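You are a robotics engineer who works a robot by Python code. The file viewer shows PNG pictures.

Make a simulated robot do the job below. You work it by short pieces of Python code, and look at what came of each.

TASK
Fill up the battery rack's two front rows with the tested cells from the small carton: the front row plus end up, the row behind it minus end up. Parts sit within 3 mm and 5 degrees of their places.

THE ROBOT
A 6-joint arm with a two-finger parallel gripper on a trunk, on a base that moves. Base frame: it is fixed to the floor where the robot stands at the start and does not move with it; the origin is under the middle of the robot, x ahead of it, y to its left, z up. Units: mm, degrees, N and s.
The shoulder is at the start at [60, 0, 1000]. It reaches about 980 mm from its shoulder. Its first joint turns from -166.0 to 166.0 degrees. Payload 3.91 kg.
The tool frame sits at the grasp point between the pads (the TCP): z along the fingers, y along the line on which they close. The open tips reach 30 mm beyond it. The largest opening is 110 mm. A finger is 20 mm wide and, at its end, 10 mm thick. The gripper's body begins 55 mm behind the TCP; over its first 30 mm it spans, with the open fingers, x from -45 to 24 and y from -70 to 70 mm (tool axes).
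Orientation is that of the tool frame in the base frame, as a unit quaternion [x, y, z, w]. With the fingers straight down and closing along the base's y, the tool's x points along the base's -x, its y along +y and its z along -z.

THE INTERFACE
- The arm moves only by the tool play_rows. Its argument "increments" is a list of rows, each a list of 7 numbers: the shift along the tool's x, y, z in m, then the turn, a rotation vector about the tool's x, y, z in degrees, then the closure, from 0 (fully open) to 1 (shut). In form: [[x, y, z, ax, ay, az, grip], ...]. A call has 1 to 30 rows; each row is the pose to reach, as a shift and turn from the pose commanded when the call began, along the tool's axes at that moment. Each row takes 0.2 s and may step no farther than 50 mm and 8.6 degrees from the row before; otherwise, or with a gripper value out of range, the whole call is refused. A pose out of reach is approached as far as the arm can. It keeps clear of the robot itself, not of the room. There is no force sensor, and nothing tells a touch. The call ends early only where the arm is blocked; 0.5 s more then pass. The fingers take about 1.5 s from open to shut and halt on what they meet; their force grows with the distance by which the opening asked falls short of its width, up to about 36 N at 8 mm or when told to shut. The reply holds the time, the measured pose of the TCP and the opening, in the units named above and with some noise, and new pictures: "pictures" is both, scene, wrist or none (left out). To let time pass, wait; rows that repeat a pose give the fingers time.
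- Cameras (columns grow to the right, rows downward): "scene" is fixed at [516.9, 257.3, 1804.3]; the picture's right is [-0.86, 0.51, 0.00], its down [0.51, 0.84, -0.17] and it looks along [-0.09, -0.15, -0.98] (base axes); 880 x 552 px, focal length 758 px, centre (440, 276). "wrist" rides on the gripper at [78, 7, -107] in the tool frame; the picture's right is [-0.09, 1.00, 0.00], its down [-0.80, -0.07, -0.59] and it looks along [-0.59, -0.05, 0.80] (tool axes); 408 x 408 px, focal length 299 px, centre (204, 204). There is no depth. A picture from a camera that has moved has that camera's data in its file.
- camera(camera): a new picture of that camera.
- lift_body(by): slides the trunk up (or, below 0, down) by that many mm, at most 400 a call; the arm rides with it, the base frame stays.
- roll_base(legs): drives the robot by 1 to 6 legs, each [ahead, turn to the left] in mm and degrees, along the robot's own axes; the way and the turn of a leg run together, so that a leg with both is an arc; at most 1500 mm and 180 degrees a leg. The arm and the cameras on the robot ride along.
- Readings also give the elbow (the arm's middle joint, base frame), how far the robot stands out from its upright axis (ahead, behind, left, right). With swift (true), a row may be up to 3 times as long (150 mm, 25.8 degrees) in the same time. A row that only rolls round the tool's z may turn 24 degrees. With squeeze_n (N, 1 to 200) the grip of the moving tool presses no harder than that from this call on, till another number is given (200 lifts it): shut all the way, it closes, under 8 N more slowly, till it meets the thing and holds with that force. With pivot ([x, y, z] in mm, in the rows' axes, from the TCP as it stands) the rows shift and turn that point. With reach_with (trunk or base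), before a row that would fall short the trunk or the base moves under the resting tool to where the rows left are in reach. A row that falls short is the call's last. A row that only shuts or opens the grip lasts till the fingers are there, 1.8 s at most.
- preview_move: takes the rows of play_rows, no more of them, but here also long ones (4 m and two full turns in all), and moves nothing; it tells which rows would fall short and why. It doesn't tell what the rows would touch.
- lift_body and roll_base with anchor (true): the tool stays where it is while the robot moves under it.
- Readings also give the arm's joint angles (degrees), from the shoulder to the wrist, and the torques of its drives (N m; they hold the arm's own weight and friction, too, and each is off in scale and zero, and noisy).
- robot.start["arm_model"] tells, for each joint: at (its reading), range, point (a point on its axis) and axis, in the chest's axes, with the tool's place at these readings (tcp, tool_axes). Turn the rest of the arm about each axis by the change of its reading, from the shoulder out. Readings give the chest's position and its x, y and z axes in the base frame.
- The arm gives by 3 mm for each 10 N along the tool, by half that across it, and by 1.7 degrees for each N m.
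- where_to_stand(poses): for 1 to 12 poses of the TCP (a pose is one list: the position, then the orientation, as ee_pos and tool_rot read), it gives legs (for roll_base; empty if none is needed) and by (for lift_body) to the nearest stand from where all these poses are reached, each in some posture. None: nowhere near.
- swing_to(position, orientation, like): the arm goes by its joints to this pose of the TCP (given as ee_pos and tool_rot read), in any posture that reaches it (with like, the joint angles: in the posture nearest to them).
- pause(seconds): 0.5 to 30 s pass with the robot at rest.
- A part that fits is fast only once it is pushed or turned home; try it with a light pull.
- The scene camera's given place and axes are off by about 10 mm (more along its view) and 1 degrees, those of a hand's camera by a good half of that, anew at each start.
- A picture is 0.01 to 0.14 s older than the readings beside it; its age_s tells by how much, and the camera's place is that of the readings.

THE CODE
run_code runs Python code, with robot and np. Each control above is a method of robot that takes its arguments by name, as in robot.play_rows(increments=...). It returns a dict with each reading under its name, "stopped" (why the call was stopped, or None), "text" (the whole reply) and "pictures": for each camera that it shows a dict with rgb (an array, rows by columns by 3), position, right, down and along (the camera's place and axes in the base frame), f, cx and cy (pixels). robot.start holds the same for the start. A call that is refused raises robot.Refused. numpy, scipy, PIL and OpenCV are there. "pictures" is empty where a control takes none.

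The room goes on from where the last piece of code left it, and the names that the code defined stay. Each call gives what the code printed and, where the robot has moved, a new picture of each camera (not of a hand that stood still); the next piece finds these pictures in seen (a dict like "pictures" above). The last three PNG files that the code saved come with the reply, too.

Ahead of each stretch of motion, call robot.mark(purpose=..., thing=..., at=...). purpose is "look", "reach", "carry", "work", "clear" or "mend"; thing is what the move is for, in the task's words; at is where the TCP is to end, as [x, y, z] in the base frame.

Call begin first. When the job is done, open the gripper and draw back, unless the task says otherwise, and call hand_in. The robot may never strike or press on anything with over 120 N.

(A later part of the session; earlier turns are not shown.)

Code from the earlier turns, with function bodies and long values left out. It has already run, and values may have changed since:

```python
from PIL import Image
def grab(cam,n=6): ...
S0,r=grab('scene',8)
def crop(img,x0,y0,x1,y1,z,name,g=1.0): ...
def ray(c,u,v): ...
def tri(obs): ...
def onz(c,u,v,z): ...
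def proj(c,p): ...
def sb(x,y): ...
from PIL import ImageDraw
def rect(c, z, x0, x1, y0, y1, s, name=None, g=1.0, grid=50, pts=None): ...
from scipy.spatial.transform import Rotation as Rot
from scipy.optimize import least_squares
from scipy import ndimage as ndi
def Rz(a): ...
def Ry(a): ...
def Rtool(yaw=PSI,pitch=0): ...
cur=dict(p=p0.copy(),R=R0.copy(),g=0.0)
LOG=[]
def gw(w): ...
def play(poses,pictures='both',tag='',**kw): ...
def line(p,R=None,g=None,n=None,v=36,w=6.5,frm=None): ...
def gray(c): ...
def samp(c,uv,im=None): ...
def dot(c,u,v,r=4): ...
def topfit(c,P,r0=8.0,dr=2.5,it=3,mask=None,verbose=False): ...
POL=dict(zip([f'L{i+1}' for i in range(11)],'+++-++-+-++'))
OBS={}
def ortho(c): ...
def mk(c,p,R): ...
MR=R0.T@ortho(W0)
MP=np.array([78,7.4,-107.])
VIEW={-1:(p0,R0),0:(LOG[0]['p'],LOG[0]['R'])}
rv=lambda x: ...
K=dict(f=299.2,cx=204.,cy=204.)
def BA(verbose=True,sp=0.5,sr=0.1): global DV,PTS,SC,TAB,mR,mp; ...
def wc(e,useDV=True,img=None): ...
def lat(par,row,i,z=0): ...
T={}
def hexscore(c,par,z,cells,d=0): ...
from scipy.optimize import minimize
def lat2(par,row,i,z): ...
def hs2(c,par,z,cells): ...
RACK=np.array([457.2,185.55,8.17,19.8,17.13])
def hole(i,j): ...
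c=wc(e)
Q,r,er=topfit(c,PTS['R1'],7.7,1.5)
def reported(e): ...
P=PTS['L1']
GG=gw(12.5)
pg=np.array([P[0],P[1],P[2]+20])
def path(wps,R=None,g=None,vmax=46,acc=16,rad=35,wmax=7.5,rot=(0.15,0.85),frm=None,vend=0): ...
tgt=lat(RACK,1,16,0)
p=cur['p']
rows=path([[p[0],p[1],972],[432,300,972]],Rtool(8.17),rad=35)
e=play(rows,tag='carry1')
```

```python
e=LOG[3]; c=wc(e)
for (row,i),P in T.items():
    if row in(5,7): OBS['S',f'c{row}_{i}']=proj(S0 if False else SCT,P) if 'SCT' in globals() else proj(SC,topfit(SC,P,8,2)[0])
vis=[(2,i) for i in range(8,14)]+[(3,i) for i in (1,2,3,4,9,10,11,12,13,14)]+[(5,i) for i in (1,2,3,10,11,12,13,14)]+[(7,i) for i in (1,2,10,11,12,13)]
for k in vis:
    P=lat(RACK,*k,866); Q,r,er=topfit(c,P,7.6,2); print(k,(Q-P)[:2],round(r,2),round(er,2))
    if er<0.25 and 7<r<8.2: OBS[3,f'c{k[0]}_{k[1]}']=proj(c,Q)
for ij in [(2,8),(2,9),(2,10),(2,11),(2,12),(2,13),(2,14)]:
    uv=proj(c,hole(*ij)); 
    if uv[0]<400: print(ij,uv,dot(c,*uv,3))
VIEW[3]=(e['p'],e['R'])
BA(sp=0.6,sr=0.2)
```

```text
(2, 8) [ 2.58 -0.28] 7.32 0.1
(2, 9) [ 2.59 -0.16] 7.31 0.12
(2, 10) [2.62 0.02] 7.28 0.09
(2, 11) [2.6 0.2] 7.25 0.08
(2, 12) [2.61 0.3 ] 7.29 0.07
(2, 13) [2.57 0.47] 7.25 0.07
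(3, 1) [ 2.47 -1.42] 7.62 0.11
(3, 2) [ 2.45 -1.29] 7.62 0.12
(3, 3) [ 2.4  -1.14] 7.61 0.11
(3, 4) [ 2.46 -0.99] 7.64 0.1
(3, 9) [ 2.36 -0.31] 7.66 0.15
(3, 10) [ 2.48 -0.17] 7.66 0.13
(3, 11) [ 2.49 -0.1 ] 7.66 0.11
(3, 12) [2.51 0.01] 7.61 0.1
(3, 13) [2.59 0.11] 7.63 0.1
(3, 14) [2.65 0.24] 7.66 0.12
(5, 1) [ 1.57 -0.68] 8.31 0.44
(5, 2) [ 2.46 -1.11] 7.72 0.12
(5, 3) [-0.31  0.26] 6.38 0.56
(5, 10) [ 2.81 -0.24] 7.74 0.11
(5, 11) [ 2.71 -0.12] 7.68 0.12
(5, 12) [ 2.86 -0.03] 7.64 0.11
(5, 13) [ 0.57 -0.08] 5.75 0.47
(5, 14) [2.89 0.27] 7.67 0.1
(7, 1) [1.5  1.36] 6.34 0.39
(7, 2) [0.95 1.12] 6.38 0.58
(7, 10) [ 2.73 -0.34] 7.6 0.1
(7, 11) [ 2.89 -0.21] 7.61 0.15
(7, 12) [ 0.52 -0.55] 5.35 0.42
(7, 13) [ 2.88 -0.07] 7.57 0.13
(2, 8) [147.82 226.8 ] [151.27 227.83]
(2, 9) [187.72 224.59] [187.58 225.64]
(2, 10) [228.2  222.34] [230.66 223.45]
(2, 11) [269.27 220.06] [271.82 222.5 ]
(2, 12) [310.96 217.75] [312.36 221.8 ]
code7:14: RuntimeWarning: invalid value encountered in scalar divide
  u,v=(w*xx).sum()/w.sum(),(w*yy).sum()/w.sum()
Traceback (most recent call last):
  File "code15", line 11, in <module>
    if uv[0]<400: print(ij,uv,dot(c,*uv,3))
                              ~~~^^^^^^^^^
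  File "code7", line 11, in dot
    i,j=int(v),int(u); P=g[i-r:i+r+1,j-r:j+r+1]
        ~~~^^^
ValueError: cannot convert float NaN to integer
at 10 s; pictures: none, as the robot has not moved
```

```python
for ij,q in {(2,9):(672,893),(2,11):(938,879),(2,12):(1073,873),(2,13):(1209,865),(2,14):(1348,858)}.items():
    d=dot(c,q[0]/3.5,q[1]/3.5,3); P=onz(c,*d,TAB[2]); a=(Rz(-TAB[3])@(P-TAB[:3]))[:2]/TAB[4]; print(a); OBS[3,('h',*map(int,np.round(a)))]=d
VIEW[3]=(e['p'],e['R'])
BA(sp=0.6,sr=0.2)
def fitrack():
    global RACK,ZT
    ks=[n for n in PTS if n[0]=='c']
    f=least_squares(lambda x:np.ravel([(lat(x,*map(int,n[1:].split('_')))-PTS[n])[:2] for n in ks]),RACK,loss='soft_l1',f_scale=.2); RACK=f.x; ZT=TAB[7]
    print('rack',RACK,f.fun.std(),ZT)
fitrack()
c=wc(LOG[3])
cells=[(1,i) for i in (1,2,3,4,5,6,8,9,10,11,12,13,14)]+[(2,i) for i in range(1,5)]
for z in (815,816,817,818,819,820):
    f=minimize(lambda x:-hexscore(c,np.r_[x[:2],RACK[2:]],z,cells),RACK[:2],method='Nelder-Mead'); print('hex',z,f.x-RACK[:2],f.fun)
crop(e['W']['rgb'],160,105,230,205,11,'a.png',0.8)
```

```text
[3.09 9.  ]
[ 3.09 11.02]
[ 3.09 12.03]
[ 3.09 13.04]
[ 3.08 14.04]
scene [  7.15  -4.2  -12.12  -0.16  -0.28  -0.25] 
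mount [ 2.61  7.14  2.37  0.47 -0.43  0.12] [0.36 0.37 0.38 0.11 0.12 0.11] 
table [ 553.96 -165.23  796.95    7.47   50.01    9.39  864.78  865.85  821.  ] [ 0.62  0.52  0.77  0.09  0.08  0.13  0.67  0.77 10.  ]
S 114 rms 0.05 None
-1 10 rms 0.07 [ 0.18  0.02  0.4   0.01 -0.12 -0.19]
0 26 rms 0.07 [-0.23 -0.35  0.85  0.27 -0.02 -0.08]
1 8 rms 0.07 [ 0.36  0.51 -0.15 -0.13  0.   -0.04]
3 29 rms 0.05 [-0.32 -0.14 -1.34  0.03  0.1   0.02]
bad []
fing [ 0.13  0.17 -0.01 -0.74 -0.52  0.31 -0.55  0.29 -0.82 -0.16  1.49 -0.37  0.85  0.4 ]
rack [458.28 184.87   8.01  19.81  17.09] 0.11230055623856575 865.8471332679953
hex 815 [-43.34  15.91] -156.80091857910156
hex 816 [ 0.24 -0.09] -139.02206420898438
hex 817 [-0.11 -0.04] -144.47811889648438
hex 818 [-0.58 -0.05] -142.7074737548828
hex 819 [-43.76  17.08] -156.49969482421875
hex 820 [-43.88  17.32] -156.38897705078125
at 10 s; pictures: a.png
```

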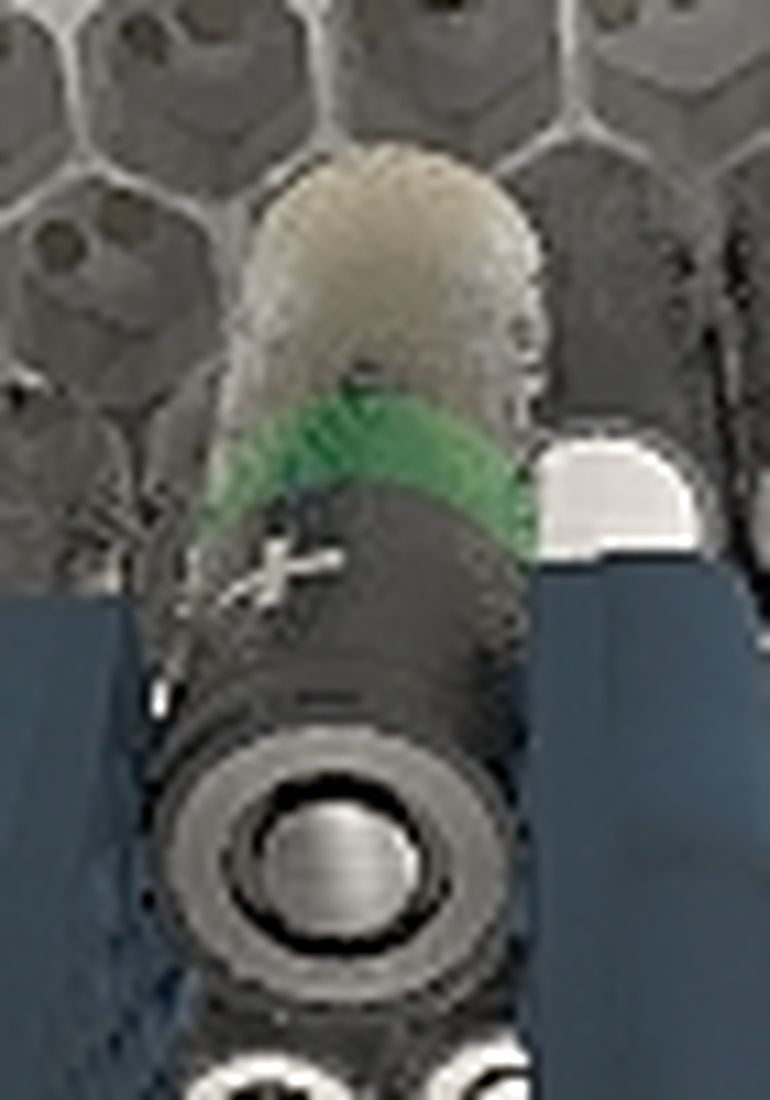

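```python
ZR=816.9
e1=Rz(RACK[2])@np.array([1,0,0.]); e2=Rz(RACK[2])@np.array([0,1,0.]); ez=np.array([0,0,1.])
def toolcam(e):
    c=mk(e['W'],mp,mR); c.update(K); return c
def rgbs(c,uv):
    im=c['f32'] if 'f32' in c else c['rgb'].astype(np.float32)
    return np.stack([ndi.map_coordinates(im[...,k],[uv[...,1]-.5,uv[...,0]-.5],order=1,mode='nearest') for k in range(3)],-1)
RC=9.15
def held(e,plus=True,z0=20,show=None):
    ct=toolcam(e); r0=7.62 if plus else 7.29; P=np.array([0,0,z0*1.])
    P,r,er=topfit(ct,P,r0,1.5); P,r,er=topfit(ct,P,r0,1.0)
    k=r0/r; Pt=mp+(P-mp)*k
    B=np.array([P[0],P[1],z0+65.]); a=np.radians(np.linspace(-75,75,51))+np.arctan2(mp[1],mp[0]); D=np.stack([np.cos(a),np.sin(a),0*a],1)
    for dr in (2.2,1.2,0.9):
        rs=np.arange(RC-dr,RC+dr,0.05); I=rgbs(ct,proj(ct,B+D[:,None]*rs[None,:,None]))
        G=np.linalg.norm(ndi.gaussian_filter1d(I,5,axis=1,order=1,mode='nearest'),axis=2); j=G.argmax(1)
        E=D[:,:2]*rs[j][:,None]
        f=least_squares(lambda x:np.hypot(*(E-x).T)-RC,[0,0],loss='cauchy',f_scale=.15); pts=B+np.c_[E,0*a]; B[:2]+=f.x
    print(' held top',P,'r',round(r,2),'(by size',Pt,') bottom',B,'res',np.median(abs(f.fun)).round(2))
    return P,B,pts
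def overlay(c,box,z,name,curves=(),dots=(),g=0.8):
    x0,y0,x1,y1=box; a=(255*(c['rgb'][y0:y1,x0:x1]/255.)**g).astype(np.uint8)
    I=Image.fromarray(a).resize((int((x1-x0)*z),int((y1-y0)*z)),Image.LANCZOS); d=ImageDraw.Draw(I)
    for uv,col in curves: d.line([tuple(q) for q in (uv-[x0,y0])*z],fill=col)
    for uv,col in dots:
        for q in (uv-[x0,y0])*z: d.ellipse([q[0]-1.5,q[1]-1.5,q[0]+1.5,q[1]+1.5],fill=col)
    if name: I.save(name)
    return I
def circ(P,r,R=np.eye(3),n=48):
    a=np.linspace(0,2*np.pi,n+1); return P+np.stack([np.cos(a),np.sin(a),0*a],1)@R.T*r
def hexa(row,i,z=None):
    a=np.radians(RACK[2]+60*np.arange(7)); return lat(RACK,row,i,z or ZR)+np.stack([np.cos(a),np.sin(a),0*a],1)*RACK[3]/np.sqrt(3)
P,B,pts=held(LOG[3]); held(LOG[2])
Rr=Rtool(RACK[2])
tgt=lat(RACK,1,16,0)
hv=tgt+ez*(ZR+7+85)-Rr@np.array([B[0],B[1],0])
rows=path([hv-e1*3+ez*(972-hv[2]),hv-e1*2.5+ez*14,hv],Rr,rad=[30,8])
print(np.array([r[0] for r in rows]))
e=play(rows,tag='hover16')
e['W'],_=grab('wrist',4)
P,B,pts=held(e); ct=toolcam(e); c=wc(e)
overlay(ct,(110,60,280,215),7,'a.png',[(proj(ct,circ(B,RC)),'red'),(proj(ct,circ(P,7.62)),'red')]+[(proj(c,hexa(1,i)),'cyan') for i in (14,15,16)],[(proj(ct,pts),'yellow')])
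```

```text
held top [ 0.41 -0.38 20.  ] r 7.46 (by size [-1.3  -0.7  22.66] ) bottom [-0.3  0.4 85. ] res 0.1
 held top [ 0.4  -0.39 20.  ] r 7.49 (by size [-1.01 -0.65 22.19] ) bottom [ 0.68  0.99 85.  ] res 0.26
[[431.32 306.61 972.  ]
 [429.29 326.4  972.  ]
 [425.9  359.39 972.  ]
 [421.63 400.88 972.  ]
 [417.76 438.55 971.78]
 [414.98 466.21 965.9 ]
 [413.92 478.1  949.85]
 [414.22 478.32 927.31]
 [415.86 478.55 913.48]
 [416.65 478.66 908.9 ]]
4 hover16 t 11.9 cmd [416.65 478.66 908.9 ] err [-0.95  0.04 -1.4 ] rot [-0.13  0.22  0.25] w 17.0 chest [0.5, 0.2, 1000.7]
 held top [ 0.44 -0.38 20.  ] r 7.43 (by size [-1.57 -0.76 23.13] ) bottom [-0.18  0.26 85.  ] res 0.1
at 12 s; pictures: scene, wrist, a.png
```

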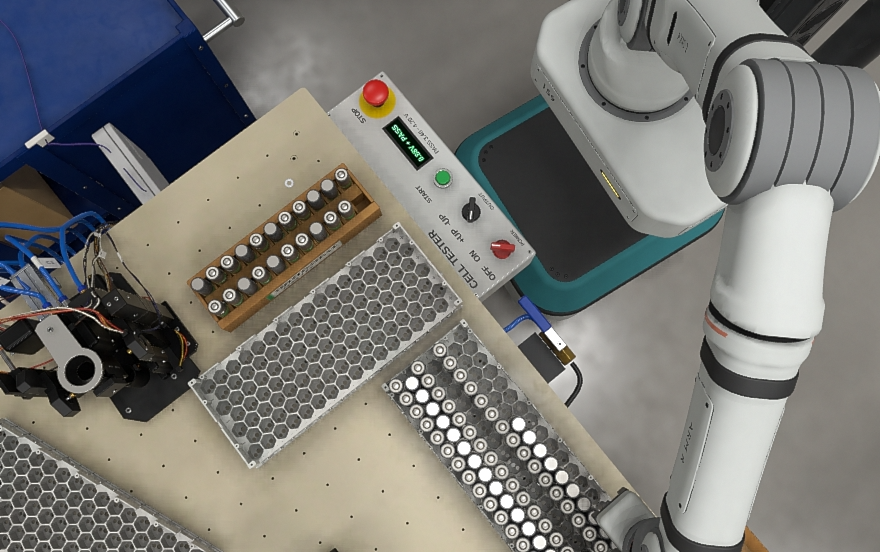

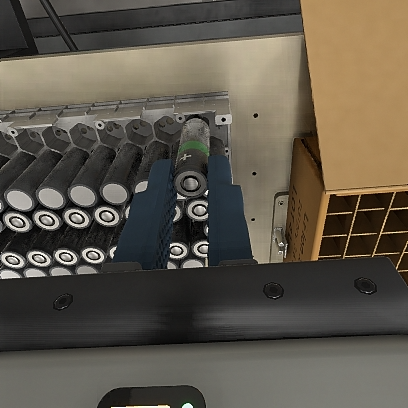

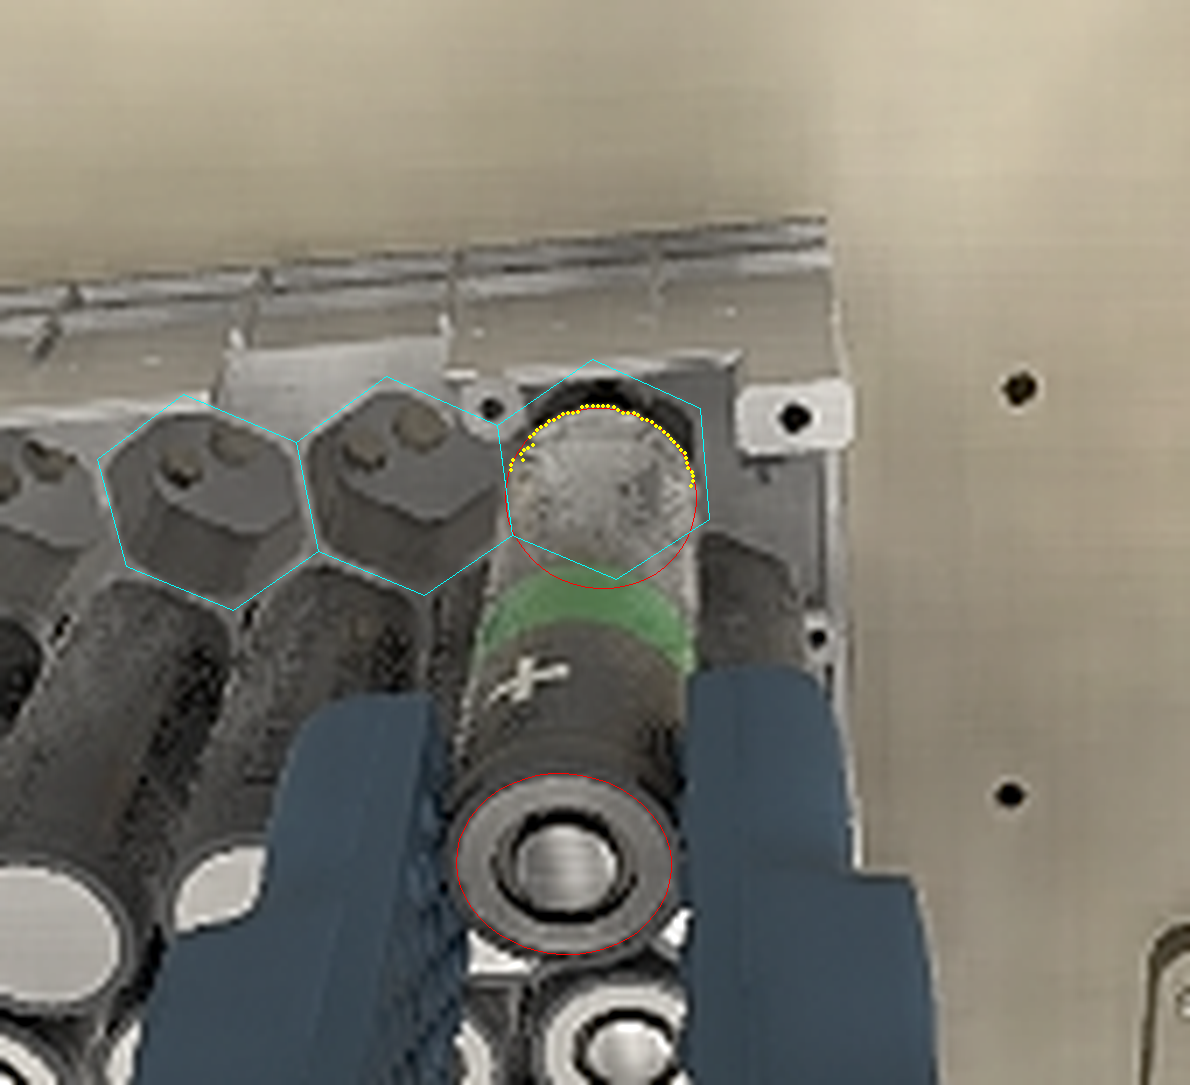

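```python
FILLED={(2,i):'-' for i in range(7,17)}
for row,s in ((3,'+'),(5,'+'),(6,'-'),(7,'+')): FILLED.update({(row,i):s for i in range(1,17)})
def boxhit(o,P,lo,hi):
    d=P-o
    with np.errstate(divide='ignore',invalid='ignore'):
        t0=(np.array(lo)-o)/d; t1=(np.array(hi)-o)/d
    a=np.minimum(t0,t1).max(-1); b=np.maximum(t0,t1).min(-1)
    return (a<b)&(b>0)&(a<1)
def cylhit(o,P,A,B,r):
    out=np.zeros(len(P),bool); d=P-o; L2=(d*d).sum(1)
    for s in np.linspace(0,1,30):
        C=A+(B-A)*s; t=np.clip(((C-o)*d).sum(1)/L2,0,1); q=o+d*t[:,None]-C
        ax=(B-A)/np.linalg.norm(B-A); h=q@ax; out|=(np.linalg.norm(q,axis=1)<r)&(t<1)
    return out
def visible(e,P,cell=None,cells=True):
    P=np.atleast_2d(P); Q=(P-e['p'])@e['R']; w=e['r']['gripper_width']/2; ct=mk(K,mp,mR); uv=proj(ct,Q)
    ok=(uv[:,0]>4)&(uv[:,0]<404)&(uv[:,1]>4)&(uv[:,1]<272-uv[:,0]*0.052)
    for s in(1,-1):
        for th,zt in((10.5,32),(18,10)):
            ys=sorted([s*(w-1.5),s*(w+th)]); ok&=~boxhit(mp,Q,[-12,ys[0],-60],[12,ys[1],zt])
    if cell is not None: ok&=~cylhit(mp,Q,cell[0],cell[1]-(cell[1]-cell[0])*0.06,11.3)
    if cells:
        o=e['p']+e['R']@mp; d=P-o
        for k in FILLED:
            if k[0]>3: continue
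            C=lat(RACK,*k); tt=(ZT-o[2])/d[:,2]; t=((C-o)[:2]*d[:,:2]).sum(1)/(d[:,:2]**2).sum(1); t=np.clip(t,np.minimum(tt,1),1)
            ok&=~((np.linalg.norm((o+d*t[:,None]-C)[:,:2],axis=1)<9.6)&(P[:,2]<ZT-5))
    return ok
def camat(e,x):
    R=rv(x[3:6])@e['R']; c=mk(e['W'],e['p']+x[:3]+R@mp,R@mR); c.update(K); return c
def localize(e,cell=None,x=None,verbose=True,usehex=True):
    x=np.zeros(6) if x is None else x
    tops=[k for k in FILLED if k[0]<=5 and visible(e,circ(lat(RACK,*k,ZT),8.5,n=8),cell,False).all()]
    wp=[];wn=[]
    for row,i in [(1,i) for i in range(1,17)]+[(2,i) for i in range(1,7)]:
        if (row,i) in FILLED: continue
        C=lat(RACK,row,i,ZR)
        for an,nb in ((90,(row,i+1)),(30,(2,i) if row==1 else None),(-30,(2,i-1) if row==1 else None)):
            if nb is None or nb in FILLED or not 1<=nb[1]<=16: continue
            n=Rz(RACK[2]+an)@np.array([1,0,0.]); t=np.cross(ez,n)
            for s in(-2.5,0,2.5): wp.append(C+n*9.9+t*s); wn.append(n)
    wp=np.array(wp).reshape(-1,3);wn=np.array(wn).reshape(-1,3)
    if len(wp): m=visible(e,wp+wn*1.5,cell)&visible(e,wp-wn*1.5,cell); wp,wn=wp[m],wn[m]
    for it in range(3):
        c=camat(e,x); ob=[]
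        for k in tops:
            P=lat(RACK,*k,ZT); r0=7.62 if FILLED[k]=='+' else 7.29; Q,r,er=topfit(c,P,r0,2.2 if it==0 else 1.2,it=3 if it==0 else 1)
            if er<0.22 and abs(r-r0)<0.3: ob.append((P,proj(c,Q),k))
        hx=[]
        if it>0 and usehex:
            ds=np.arange(-1.6,1.61,0.05)
            for P,n in zip(wp,wn):
                t=np.cross(ez,n); I=np.mean([samp(c,proj(c,P+t*s+n*ds[:,None])) for s in(-1,0,1)],0); I=ndi.gaussian_filter1d(I,5,mode='nearest'); j=I.argmax()
                if 8<j<len(ds)-9 and I[j]-max(I[0],I[-1])>12: hx.append((P,n,proj(c,P+n*ds[j])))
        def res(x,split=False):
            c=camat(e,x); a=np.ravel([(onz(c,*uv,ZT)-P)[:2] for P,uv,k in ob]); b=np.array([(onz(c,*uv,ZR)-P)@n for P,n,uv in hx])
            if split: return a,b
            return np.r_[a/0.15,b/0.2,x[:3]/1.0,x[3:]/0.25]
        x=least_squares(res,x,loss='soft_l1',f_scale=1.5).x
    a,b=res(x,True)
    if verbose: print(' pose err',x,'tops',len(ob),a.std().round(2),'walls',len(hx),b.std().round(2) if len(b) else None)
    e['x']=x; e['ob']=ob; e['hx']=hx; return x
def world(e,Q,x=None):
    x=e['x'] if x is None else x; return e['p']+x[:3]+rv(x[3:])@e['R']@Q
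def tf(d): return np.array([d@e1,d@e2,d[2]])
e=LOG[4]
for uh in (False,True):
    x=localize(e,(P,B),usehex=uh); print('bottom off',tf(world(e,B)-lat(RACK,1,16,ZR)),'top off',tf(world(e,P)-lat(RACK,1,16,ZR)))
localize(LOG[3],(P,B))
c=camat(e,e['x'])
for z in (850,870,890,910,930): print(z,onz(c,324,189,z),onz(c,303,35,z),onz(c,301,1,z),'| scene',onz(SC,703,494,z),onz(SC,676,550,z))
```

```text
pose err [ 0.32  0.11 -0.52  0.08  0.08  0.07] tops 8 0.12 walls 0 None
bottom off [0.11 0.06 6.48] top off [-0.43 -0.69 71.48]
 pose err [ 0.43 -0.12 -0.7   0.17 -0.02  0.09] tops 8 0.12 walls 17 0.04
bottom off [ 0.34 -0.08  6.3 ] top off [-0.32 -0.91 71.3 ]
 pose err [-0.51 -0.25 -1.65  0.08 -0.05  0.03] tops 22 0.08 walls 87 0.08
850 [441.   564.54 850.  ] [354.18 528.76 850.  ] [340.94 524.52 850.  ] | scene [311.06 499.65 850.  ] [374.87 535.95 850.  ]
870 [428.   554.31 870.  ] [351.85 522.93 870.  ] [340.23 519.2  870.  ] | scene [315.58 494.41 870.  ] [378.04 529.95 870.  ]
890 [415.   544.08 890.  ] [349.52 517.1  890.  ] [339.53 513.89 890.  ] | scene [320.1  489.18 890.  ] [381.2  523.94 890.  ]
910 [402.01 533.85 910.  ] [347.18 511.26 910.  ] [338.82 508.58 910.  ] | scene [324.62 483.94 910.  ] [384.37 517.94 910.  ]
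930 [389.01 523.63 930.  ] [344.85 505.43 930.  ] [338.12 503.27 930.  ] | scene [329.14 478.71 930.  ] [387.54 511.93 930.  ]
at 12 s; pictures: none, as the robot has not moved
```

```python
pi=cur['p']-e1*0.25+e2*0.05-ez*11
e=play(line(pi,n=4),tag='ins16')
e['W'],_=grab('wrist',4)
P2,B2,pts=held(e); x=localize(e,(P,B)); print('bottom off',tf(world(e,B)-lat(RACK,1,16,ZR)),'top',tf(world(e,P2)-lat(RACK,1,16,ZR)))
ct=toolcam(e); c=camat(e,x)
overlay(ct,(130,80,260,215),7,'a.png',[(proj(ct,circ(B,RC)),'red')]+[(proj(c,hexa(1,i)),'cyan') for i in (15,16)])
print(LOG[4]['r']['joint torques'],e['r']['joint torques'])
```

```text
5 ins16 t 12.8 cmd [416.39 478.68 897.9 ] err [0.91 0.72 1.7 ] rot [0.11 0.01 0.37] w 17.0 chest [0.4, 0.0, 1000.8]
 held top [ 0.42 -0.36 20.  ] r 7.45 (by size [-1.35 -0.69 22.76] ) bottom [ 0.66 -0.23 85.  ] res 0.37
 pose err [ 0.5  -0.15  1.01  0.14 -0.3   0.02] tops 4 0.07 walls 18 0.04
bottom off [ 0.57 -0.17 -2.99] top [-0.39 -0.9  62.  ]
[-0.19, -23.32, -0.54, -7.77, -0.07, 0.08, 0.06] [0.02, -21.51, -0.59, -6.77, 0.01, 0.19, 0.03]
at 13 s; pictures: scene, wrist, a.png
```

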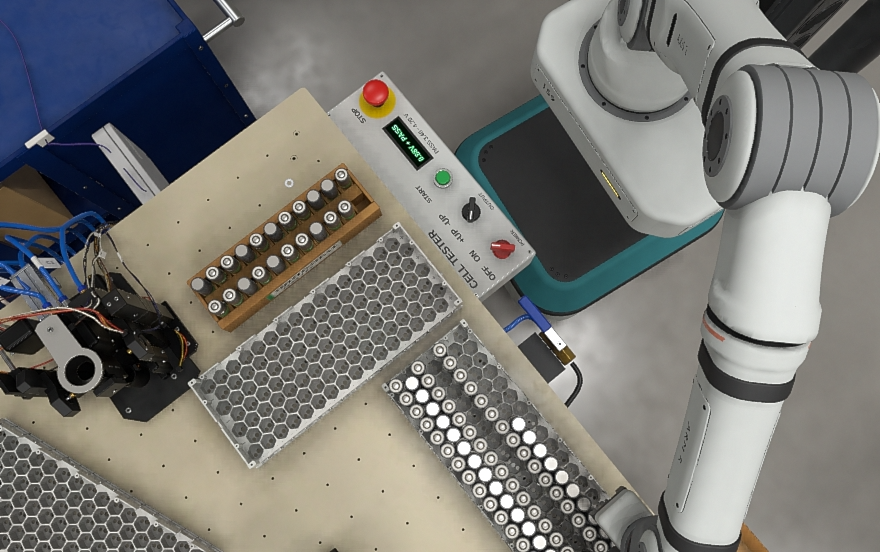

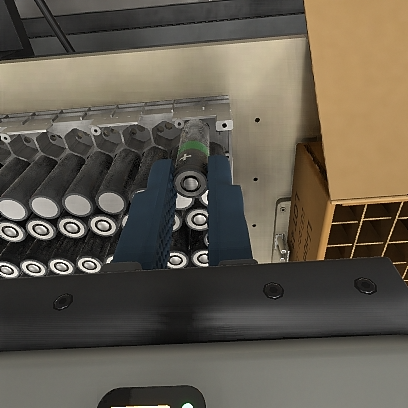

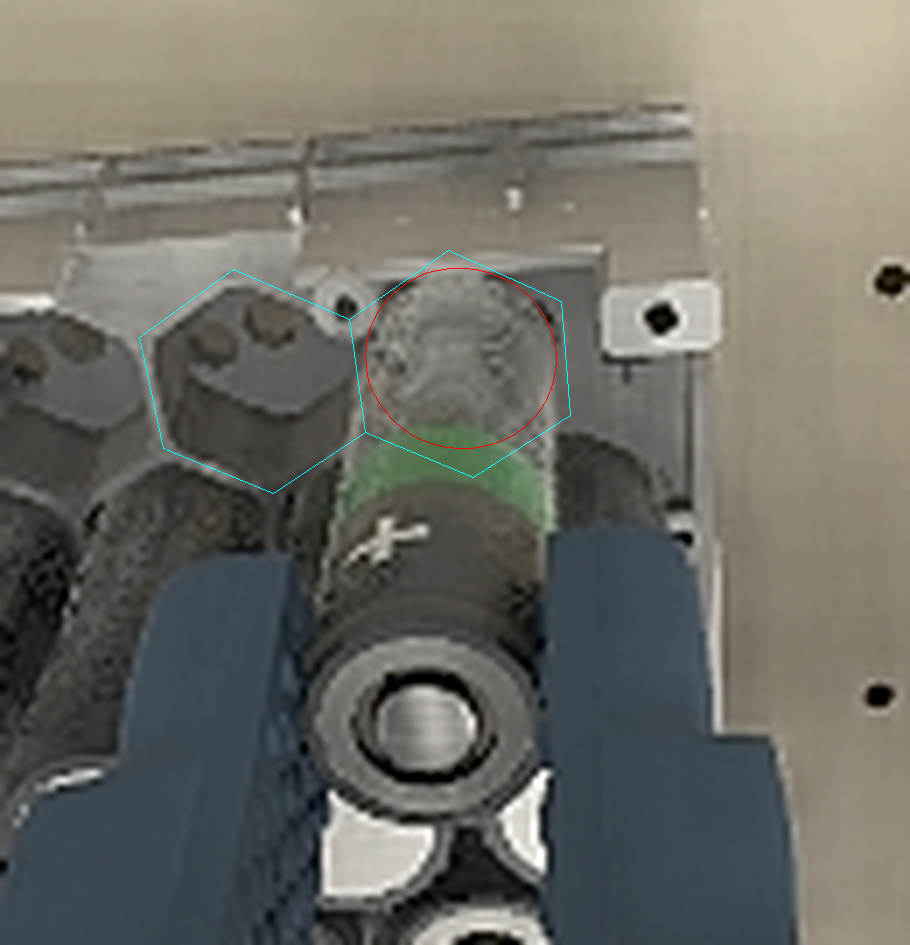

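```python
pi=cur['p']-ez*1.8
e=play(line(pi,n=2),tag='ins16b')
e['W'],_=grab('wrist',4)
x=localize(e,(P,B)); print('bottom off',tf(world(e,B)-lat(RACK,1,16,ZR)),e['r']['joint torques'])
```

```text
6 ins16b t 13.5 cmd [416.39 478.68 896.1 ] err [0.91 0.72 3.4 ] rot [0.   0.   0.37] w 17.0 chest [0.1, -0.3, 1000.8]
 pose err [ 0.5  -0.17  2.73  0.15 -0.38 -0.02] tops 4 0.07 walls 18 0.04
bottom off [ 0.69 -0.19 -3.06] [0.03, -18.02, -0.65, -5.74, -0.06, -0.07, 0.04]
at 14 s; pictures: scene, wrist
```

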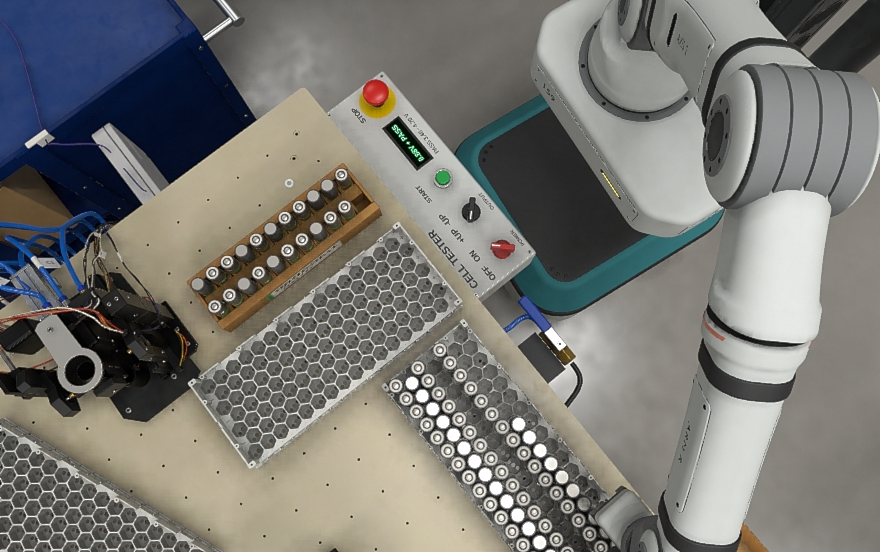

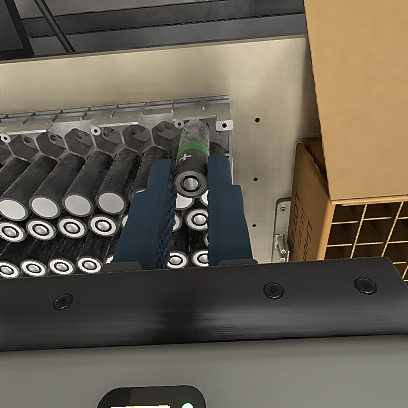

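```python
Wn,_=grab('wrist',16); LOG[6]['W']=Wn
ims=[overlay(LOG[k]['W'],(160,105,240,185),9,None,g=0.9) for k in (4,6)]
I=Image.new('RGB',(1440,720)); I.paste(ims[0],(0,0)); I.paste(ims[1],(720,0)); I.save('a.png')
e=LOG[6]; c=camat(e,e['x']); ct=toolcam(e)
cv=[(proj(c,circ(lat(RACK,2,i,ZT),9.15)),'cyan') for i in (14,15,16)]
for s in (1,-1): cv.append((proj(ct,np.array([[9.4,s*8.5,30],[-9.4,s*8.5,30],[-9.4,s*16.5,30],[9.4,s*16.5,30],[9.4,s*8.5,30]])),'red'))
overlay(ct,(140,140,250,240),10,'b.png',cv,g=0.6)
V=lat(RACK,1,15,0)+e1*10.8
for z in (803,801,799): print(z,tf(onz(c,130+297/7,80+412/7,z)-V))
for k in (1,2):
    c=wc(LOG[k],False); print(k,topfit(c,PTS['R1'],7.6,1.5),topfit(c,PTS['L1'],7.6,1.5))
```

```text
803 [ -1.34   1.38 803.  ]
801 [ -0.43   1.06 801.  ]
799 [  0.48   0.74 799.  ]
1 (array([483.27, -66.33, 864.78]), np.float64(7.4486916650470265), np.float64(0.0892221374053479)) (array([478.61, -30.63, 864.78]), np.float64(7.529829001936904), np.float64(0.05632589049951653))
2 (array([482.35, -65.17, 864.78]), np.float64(7.449663642742581), np.float64(0.05236523134903903)) (array([477.87, -30.74, 864.78]), np.float64(7.483521801583083), np.float64(0.05930386338465121))
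at 14 s; pictures: a.png, b.png
```

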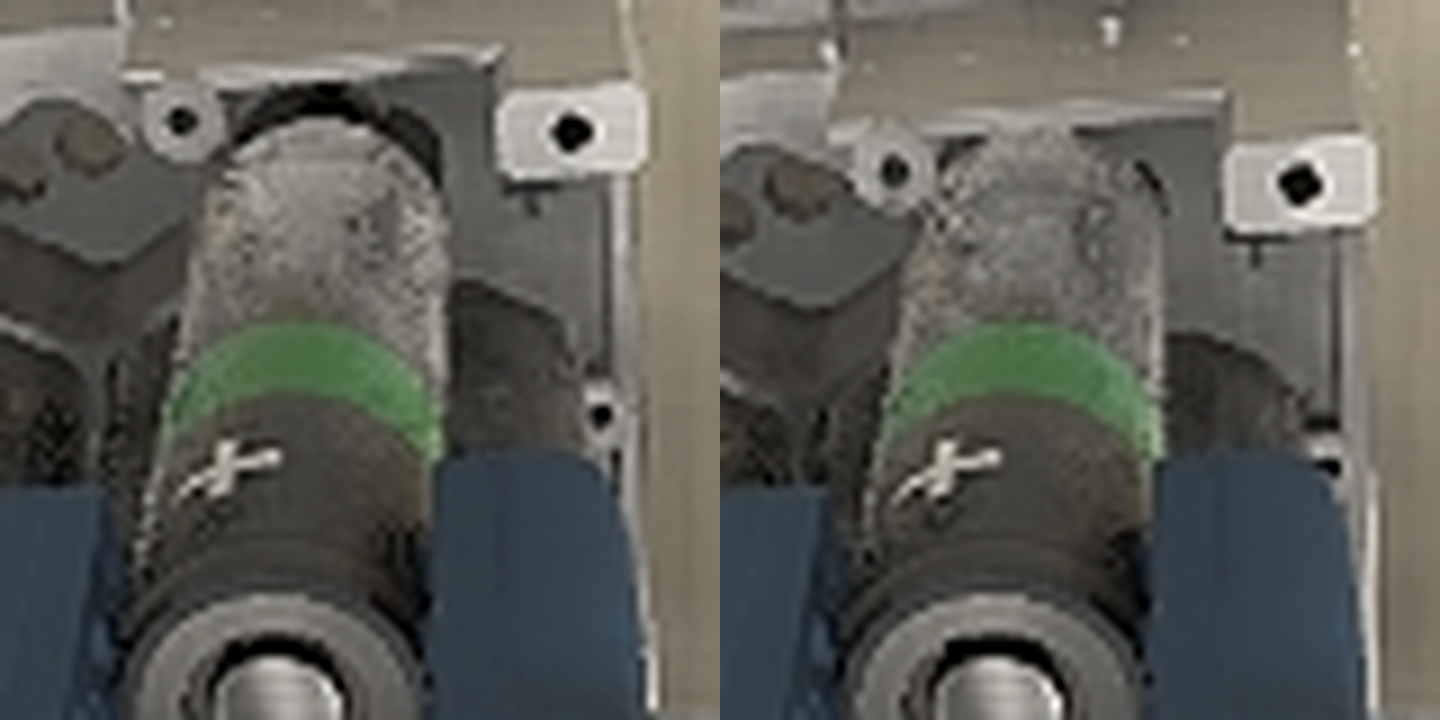

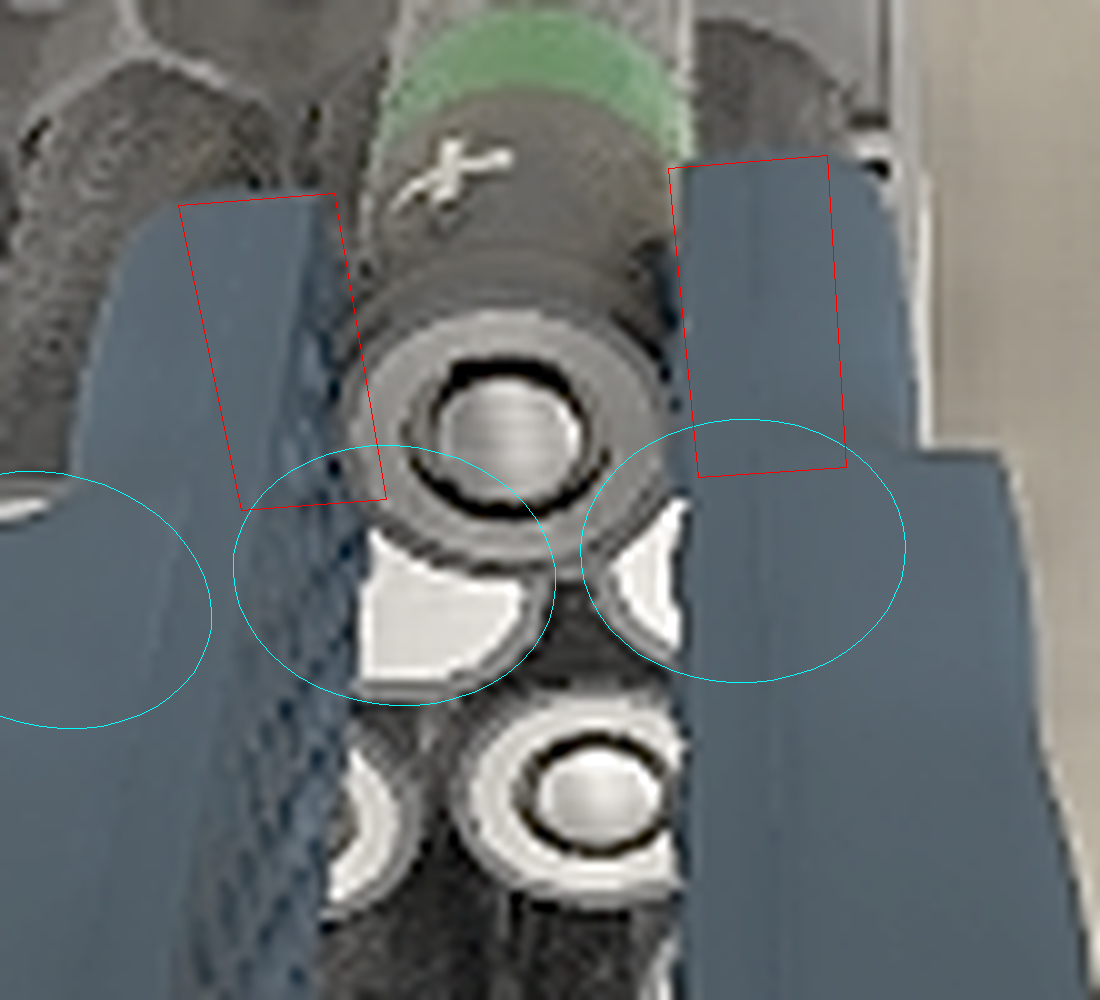

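```python
pi=cur['p']+ez*3.4
e=play([(pi,cur['R'],GG),(pi,cur['R'],GG),(pi,cur['R'],gw(24))],tag='open16')
e['W'],_=grab('wrist',4)
x=localize(e); c=camat(e,x); print(e['r']['joint torques'])
overlay(c,(130,90,260,225),7,'a.png',[(proj(c,circ(lat(RACK,1,16,ZT),7.6)),'cyan')])
```

```text
7 open16 t 14.4 cmd [416.39 478.68 899.5 ] err [1.01 0.82 0.1 ] rot [ 0.11  0.12 -0.1 ] w 24.1 chest [0.5, 0.0, 1000.7]
 pose err [-0.11 -0.1  -0.04  0.21 -0.26 -0.19] tops 4 0.09 walls 18 0.08
[0.16, -22.26, -0.51, -7.42, -0.02, 0.2, 0.02]
at 14 s; pictures: scene, wrist, a.png
```

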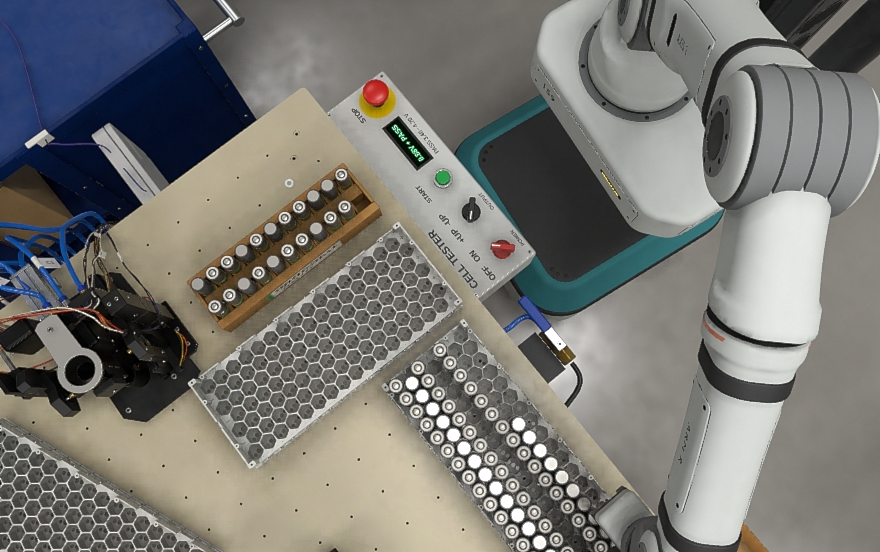

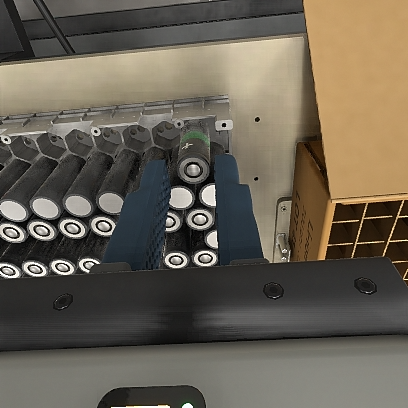

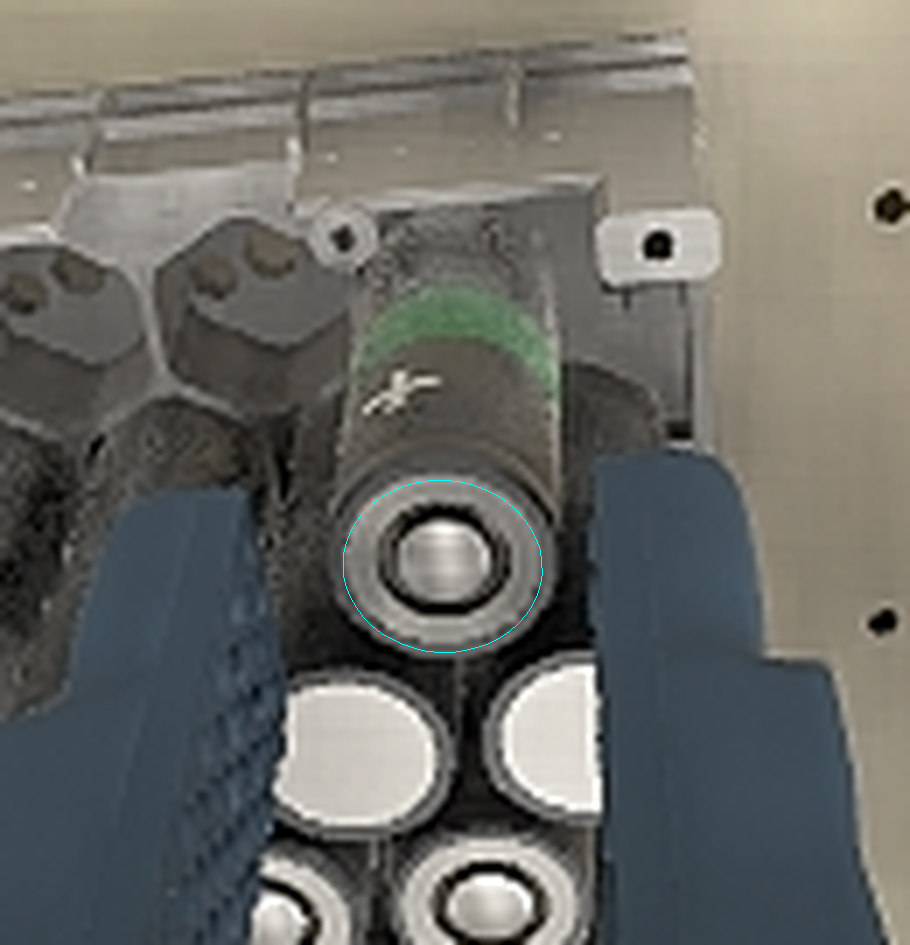

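```python
FILLED[1,16]='+'; INBOX=dict(POL); del INBOX['L1']
Rr=Rtool(RACK[2]); GO=gw(26); ZG=22.0
def word(s): return 'plus-up' if s=='+' else 'minus-up'
def pick(n,zt=935):
    P=PTS[n]; pg=P+ez*ZG
    robot.mark(purpose='clear',thing='cell set in the battery rack',at=[*map(float,cur['p'][:2]),float(zt)])
    robot.mark(purpose='reach',thing=f'{word(POL[n])} cell in the small carton',at=list(map(float,pg)))
    p=cur['p']; rows=path([[p[0],p[1],zt],[P[0],P[1],zt],pg],Rr,GO,rad=[25,27])
    e=play(rows+[(pg,Rr,GO),(pg,Rr,GG)],tag='grip'+n)
    e['W'],_=grab('wrist',3); del INBOX[n]
    ct=toolcam(e); Q,r,er=topfit(ct,[0,0,ZG],7.45 if POL[n]=='+' else 7.15,2.5); print(' in hand',Q,round(r,2),round(er,2))
    e['top']=Q; return e
BIAS=np.array([0.4,-0.1,-0.7])
def carry(n,k,top,off=None,zt=985):
    tgt=lat(RACK,*k,ZR); B=np.array([top[0]-0.6,0.3,ZG+65])
    hv=tgt+ez*7-Rr@B-BIAS
    if off is None: off=-e1*2.5-e2*2
    robot.mark(purpose='carry',thing=f'{word(POL[n])} cell to the {"front" if k[0]==1 else "second"} row of the battery rack',at=[*map(float,hv[:2]),900.])
    p=cur['p']; a=hv+off; 
    rows=path([[p[0],p[1],zt],[a[0],a[1],zt],a+ez*16,hv],Rr,rad=[30,30,8])
    e=play(rows,tag=f'hover{k}')
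    return aim(e,POL[n]=='+',k)
def aim(e,plus,k,name='a.png'):
    e['W'],_=grab('wrist',5)
    P,B,pts=held(e,plus,ZG); e['cell']=(P,B); x=localize(e,(P,B)); d=world(e,B)-lat(RACK,*k,ZR); e['d']=d; e['k']=k
    print(' bottom off',tf(d),'top off',tf(world(e,P)-lat(RACK,*k,ZR)))
    ct=toolcam(e); c=camat(e,x)
    overlay(ct,(125,85,265,215),5,name,[(proj(c,hexa(k[0],i)),'cyan') for i in (k[1]-1,k[1]) if i>0],[(proj(ct,pts),'yellow')])
    return e
eg=pick('L2')
if 16<eg['r']['gripper_width']<18.5: eh=carry('L2',(1,15),eg['top'])
```

```text
8 gripL2 t 18.9 cmd [501.12 -27.25 886.78] err [-0.02  0.15  0.82] rot [ 0.11  0.12 -0.1 ] w 17.0 chest [0.5, 0.0, 1000.7]
 in hand [ 0.12 -0.34 22.  ] 7.49 0.05
9 hover(1, 15) t 23.1 cmd [418.81 459.22 911.6 ] err [-1.01 -0.22 -0.5 ] rot [ 0.11  0.12 -0.1 ] w 17.0 chest [0.5, 0.1, 1000.7]
 held top [ 0.09 -0.31 22.  ] r 7.44 (by size [-1.86 -0.67 25.06] ) bottom [-0.61  0.11 87.  ] res 0.05
 pose err [-1.2  -0.8  -0.47  0.17  0.01 -0.3 ] tops 9 0.1 walls 18 0.04
 bottom off [-1.53 -0.42  7.23] top off [-2.25 -1.02 72.23]
at 23 s; pictures: scene, wrist, a.png
```

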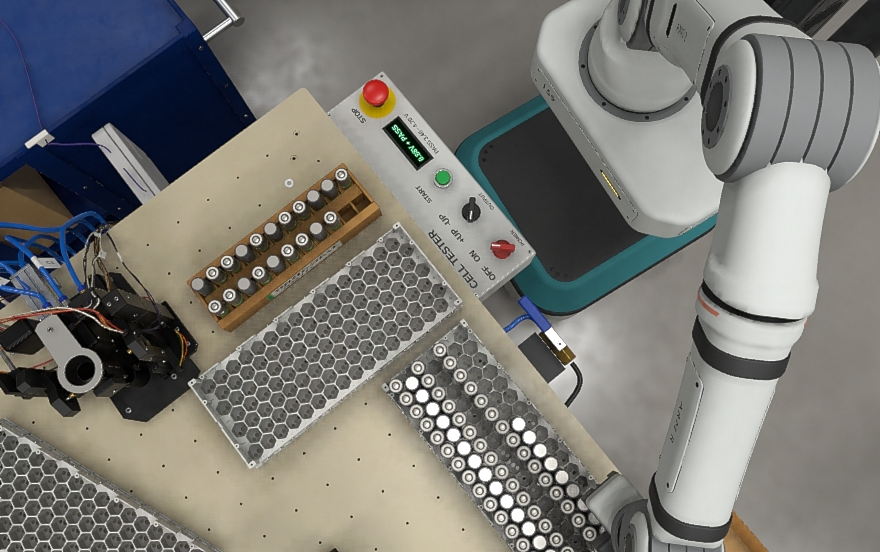

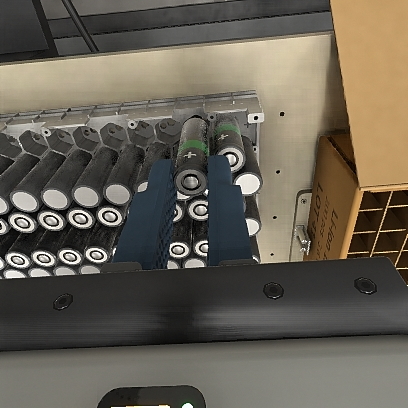

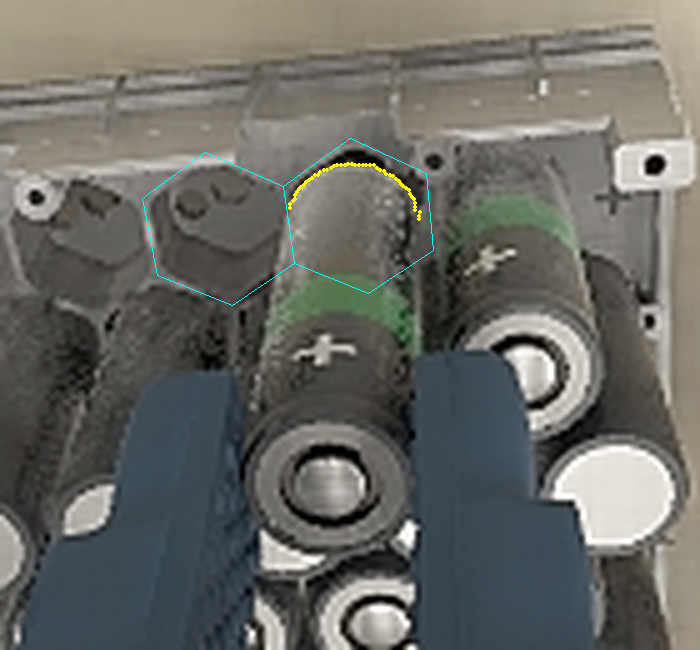

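```python
AIM=0.35*e1-0.1*e2
def nudge(eh,h):
    d=eh['d']; pi=cur['p']+AIM-d+ez*h
    e=play(line(pi,n=3),tag='nudge'); return e
e=nudge(eh,2.5); eh2=aim(e,True,(1,15))
```

```text
10 nudge t 24.0 cmd [420.63 459.8  906.87] err [-1.03  0.    1.53] rot [ 0.11  0.12 -0.1 ] w 17.0 chest [0.5, 0.1, 1000.7]
 held top [ 0.08 -0.31 22.  ] r 7.45 (by size [-1.81 -0.66 24.96] ) bottom [-0.58  0.08 87.  ] res 0.06
 pose err [-0.87 -0.61  0.37  0.13  0.02 -0.36] tops 6 0.08 walls 17 0.03
 bottom off [ 0.64 -0.04  3.34] top off [-0.01 -0.58 68.34]
at 24 s; pictures: scene, wrist, a.png
```

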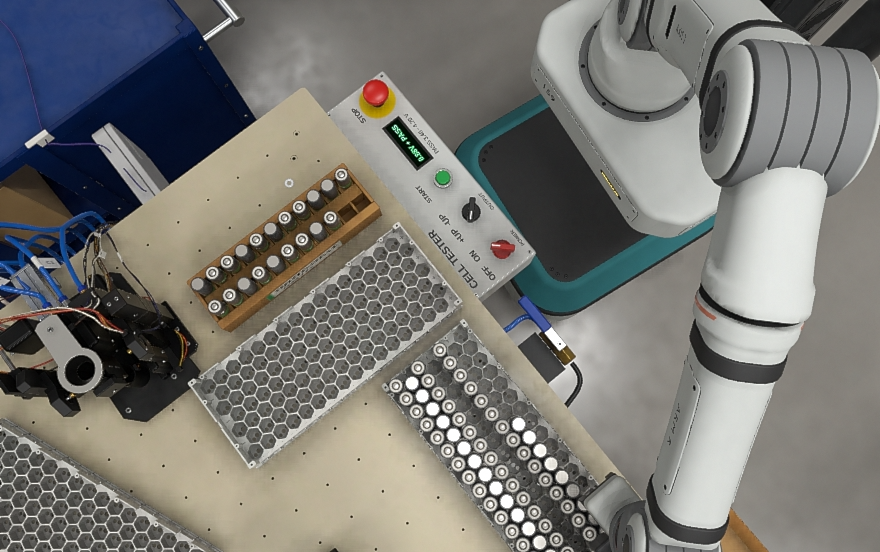

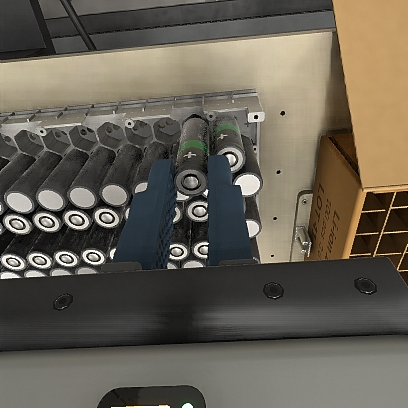

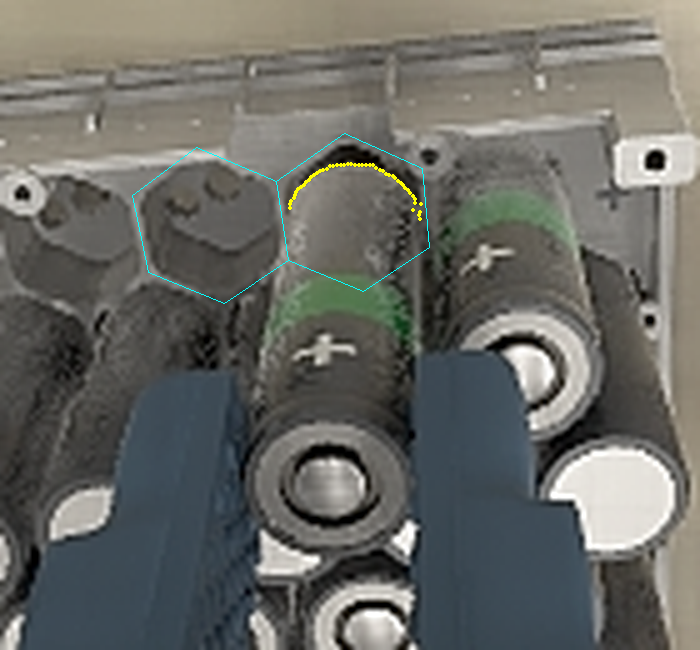

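```python
def insert(eh,z=899.5,n=4,corr=True):
    d=eh['d'].copy(); d[2]=0; c=(AIM-d) if corr else np.zeros(3)
    p0_=cur['p'].copy(); pf=p0_+c; pf[2]=z; rows=[]
    for t,s in zip(*{3:((0.9,1,1),(0.25,0.7,1)),4:((0.7,1,1,1),(0.1,0.35,0.75,1))}[n]):
        q=p0_+c*t; q[2]=p0_[2]+(z-p0_[2])*s; rows.append((q,cur['R'],cur['g']))
    e=play(rows,tag='insert'); e['W'],_=grab('wrist',4)
    P,B=eh['cell']; x=localize(e,(P,B),x=eh['x'].copy()); e['d']=world(e,B)-lat(RACK,*eh['k'],ZR)
    Q,r,er=topfit(toolcam(e),P,7.3,1.2)
    print(' bottom off',tf(e['d']),'top shift',Q-P,'torq',eh['r']['joint torques'][1],e['r']['joint torques'][1],eh['r']['joint torques'][3],e['r']['joint torques'][3]); return e
ei=insert(eh2,n=3)
```

```text
11 insert t 25.0 cmd [420.35 459.7  899.5 ] err [ 0.85  0.7  -0.8 ] rot [ 0.1   0.24 -0.1 ] w 17.0 chest [0.5, 0.1, 1000.7]
 pose err [-0.65 -0.48  0.18  0.22 -0.23 -0.28] tops 4 0.07 walls 18 0.04
 bottom off [ 0.99  0.1  -4.22] top shift [-0.01  0.02  0.  ] torq -21.81 -22.01 -8.16 -7.91
at 25 s; pictures: scene, wrist
```

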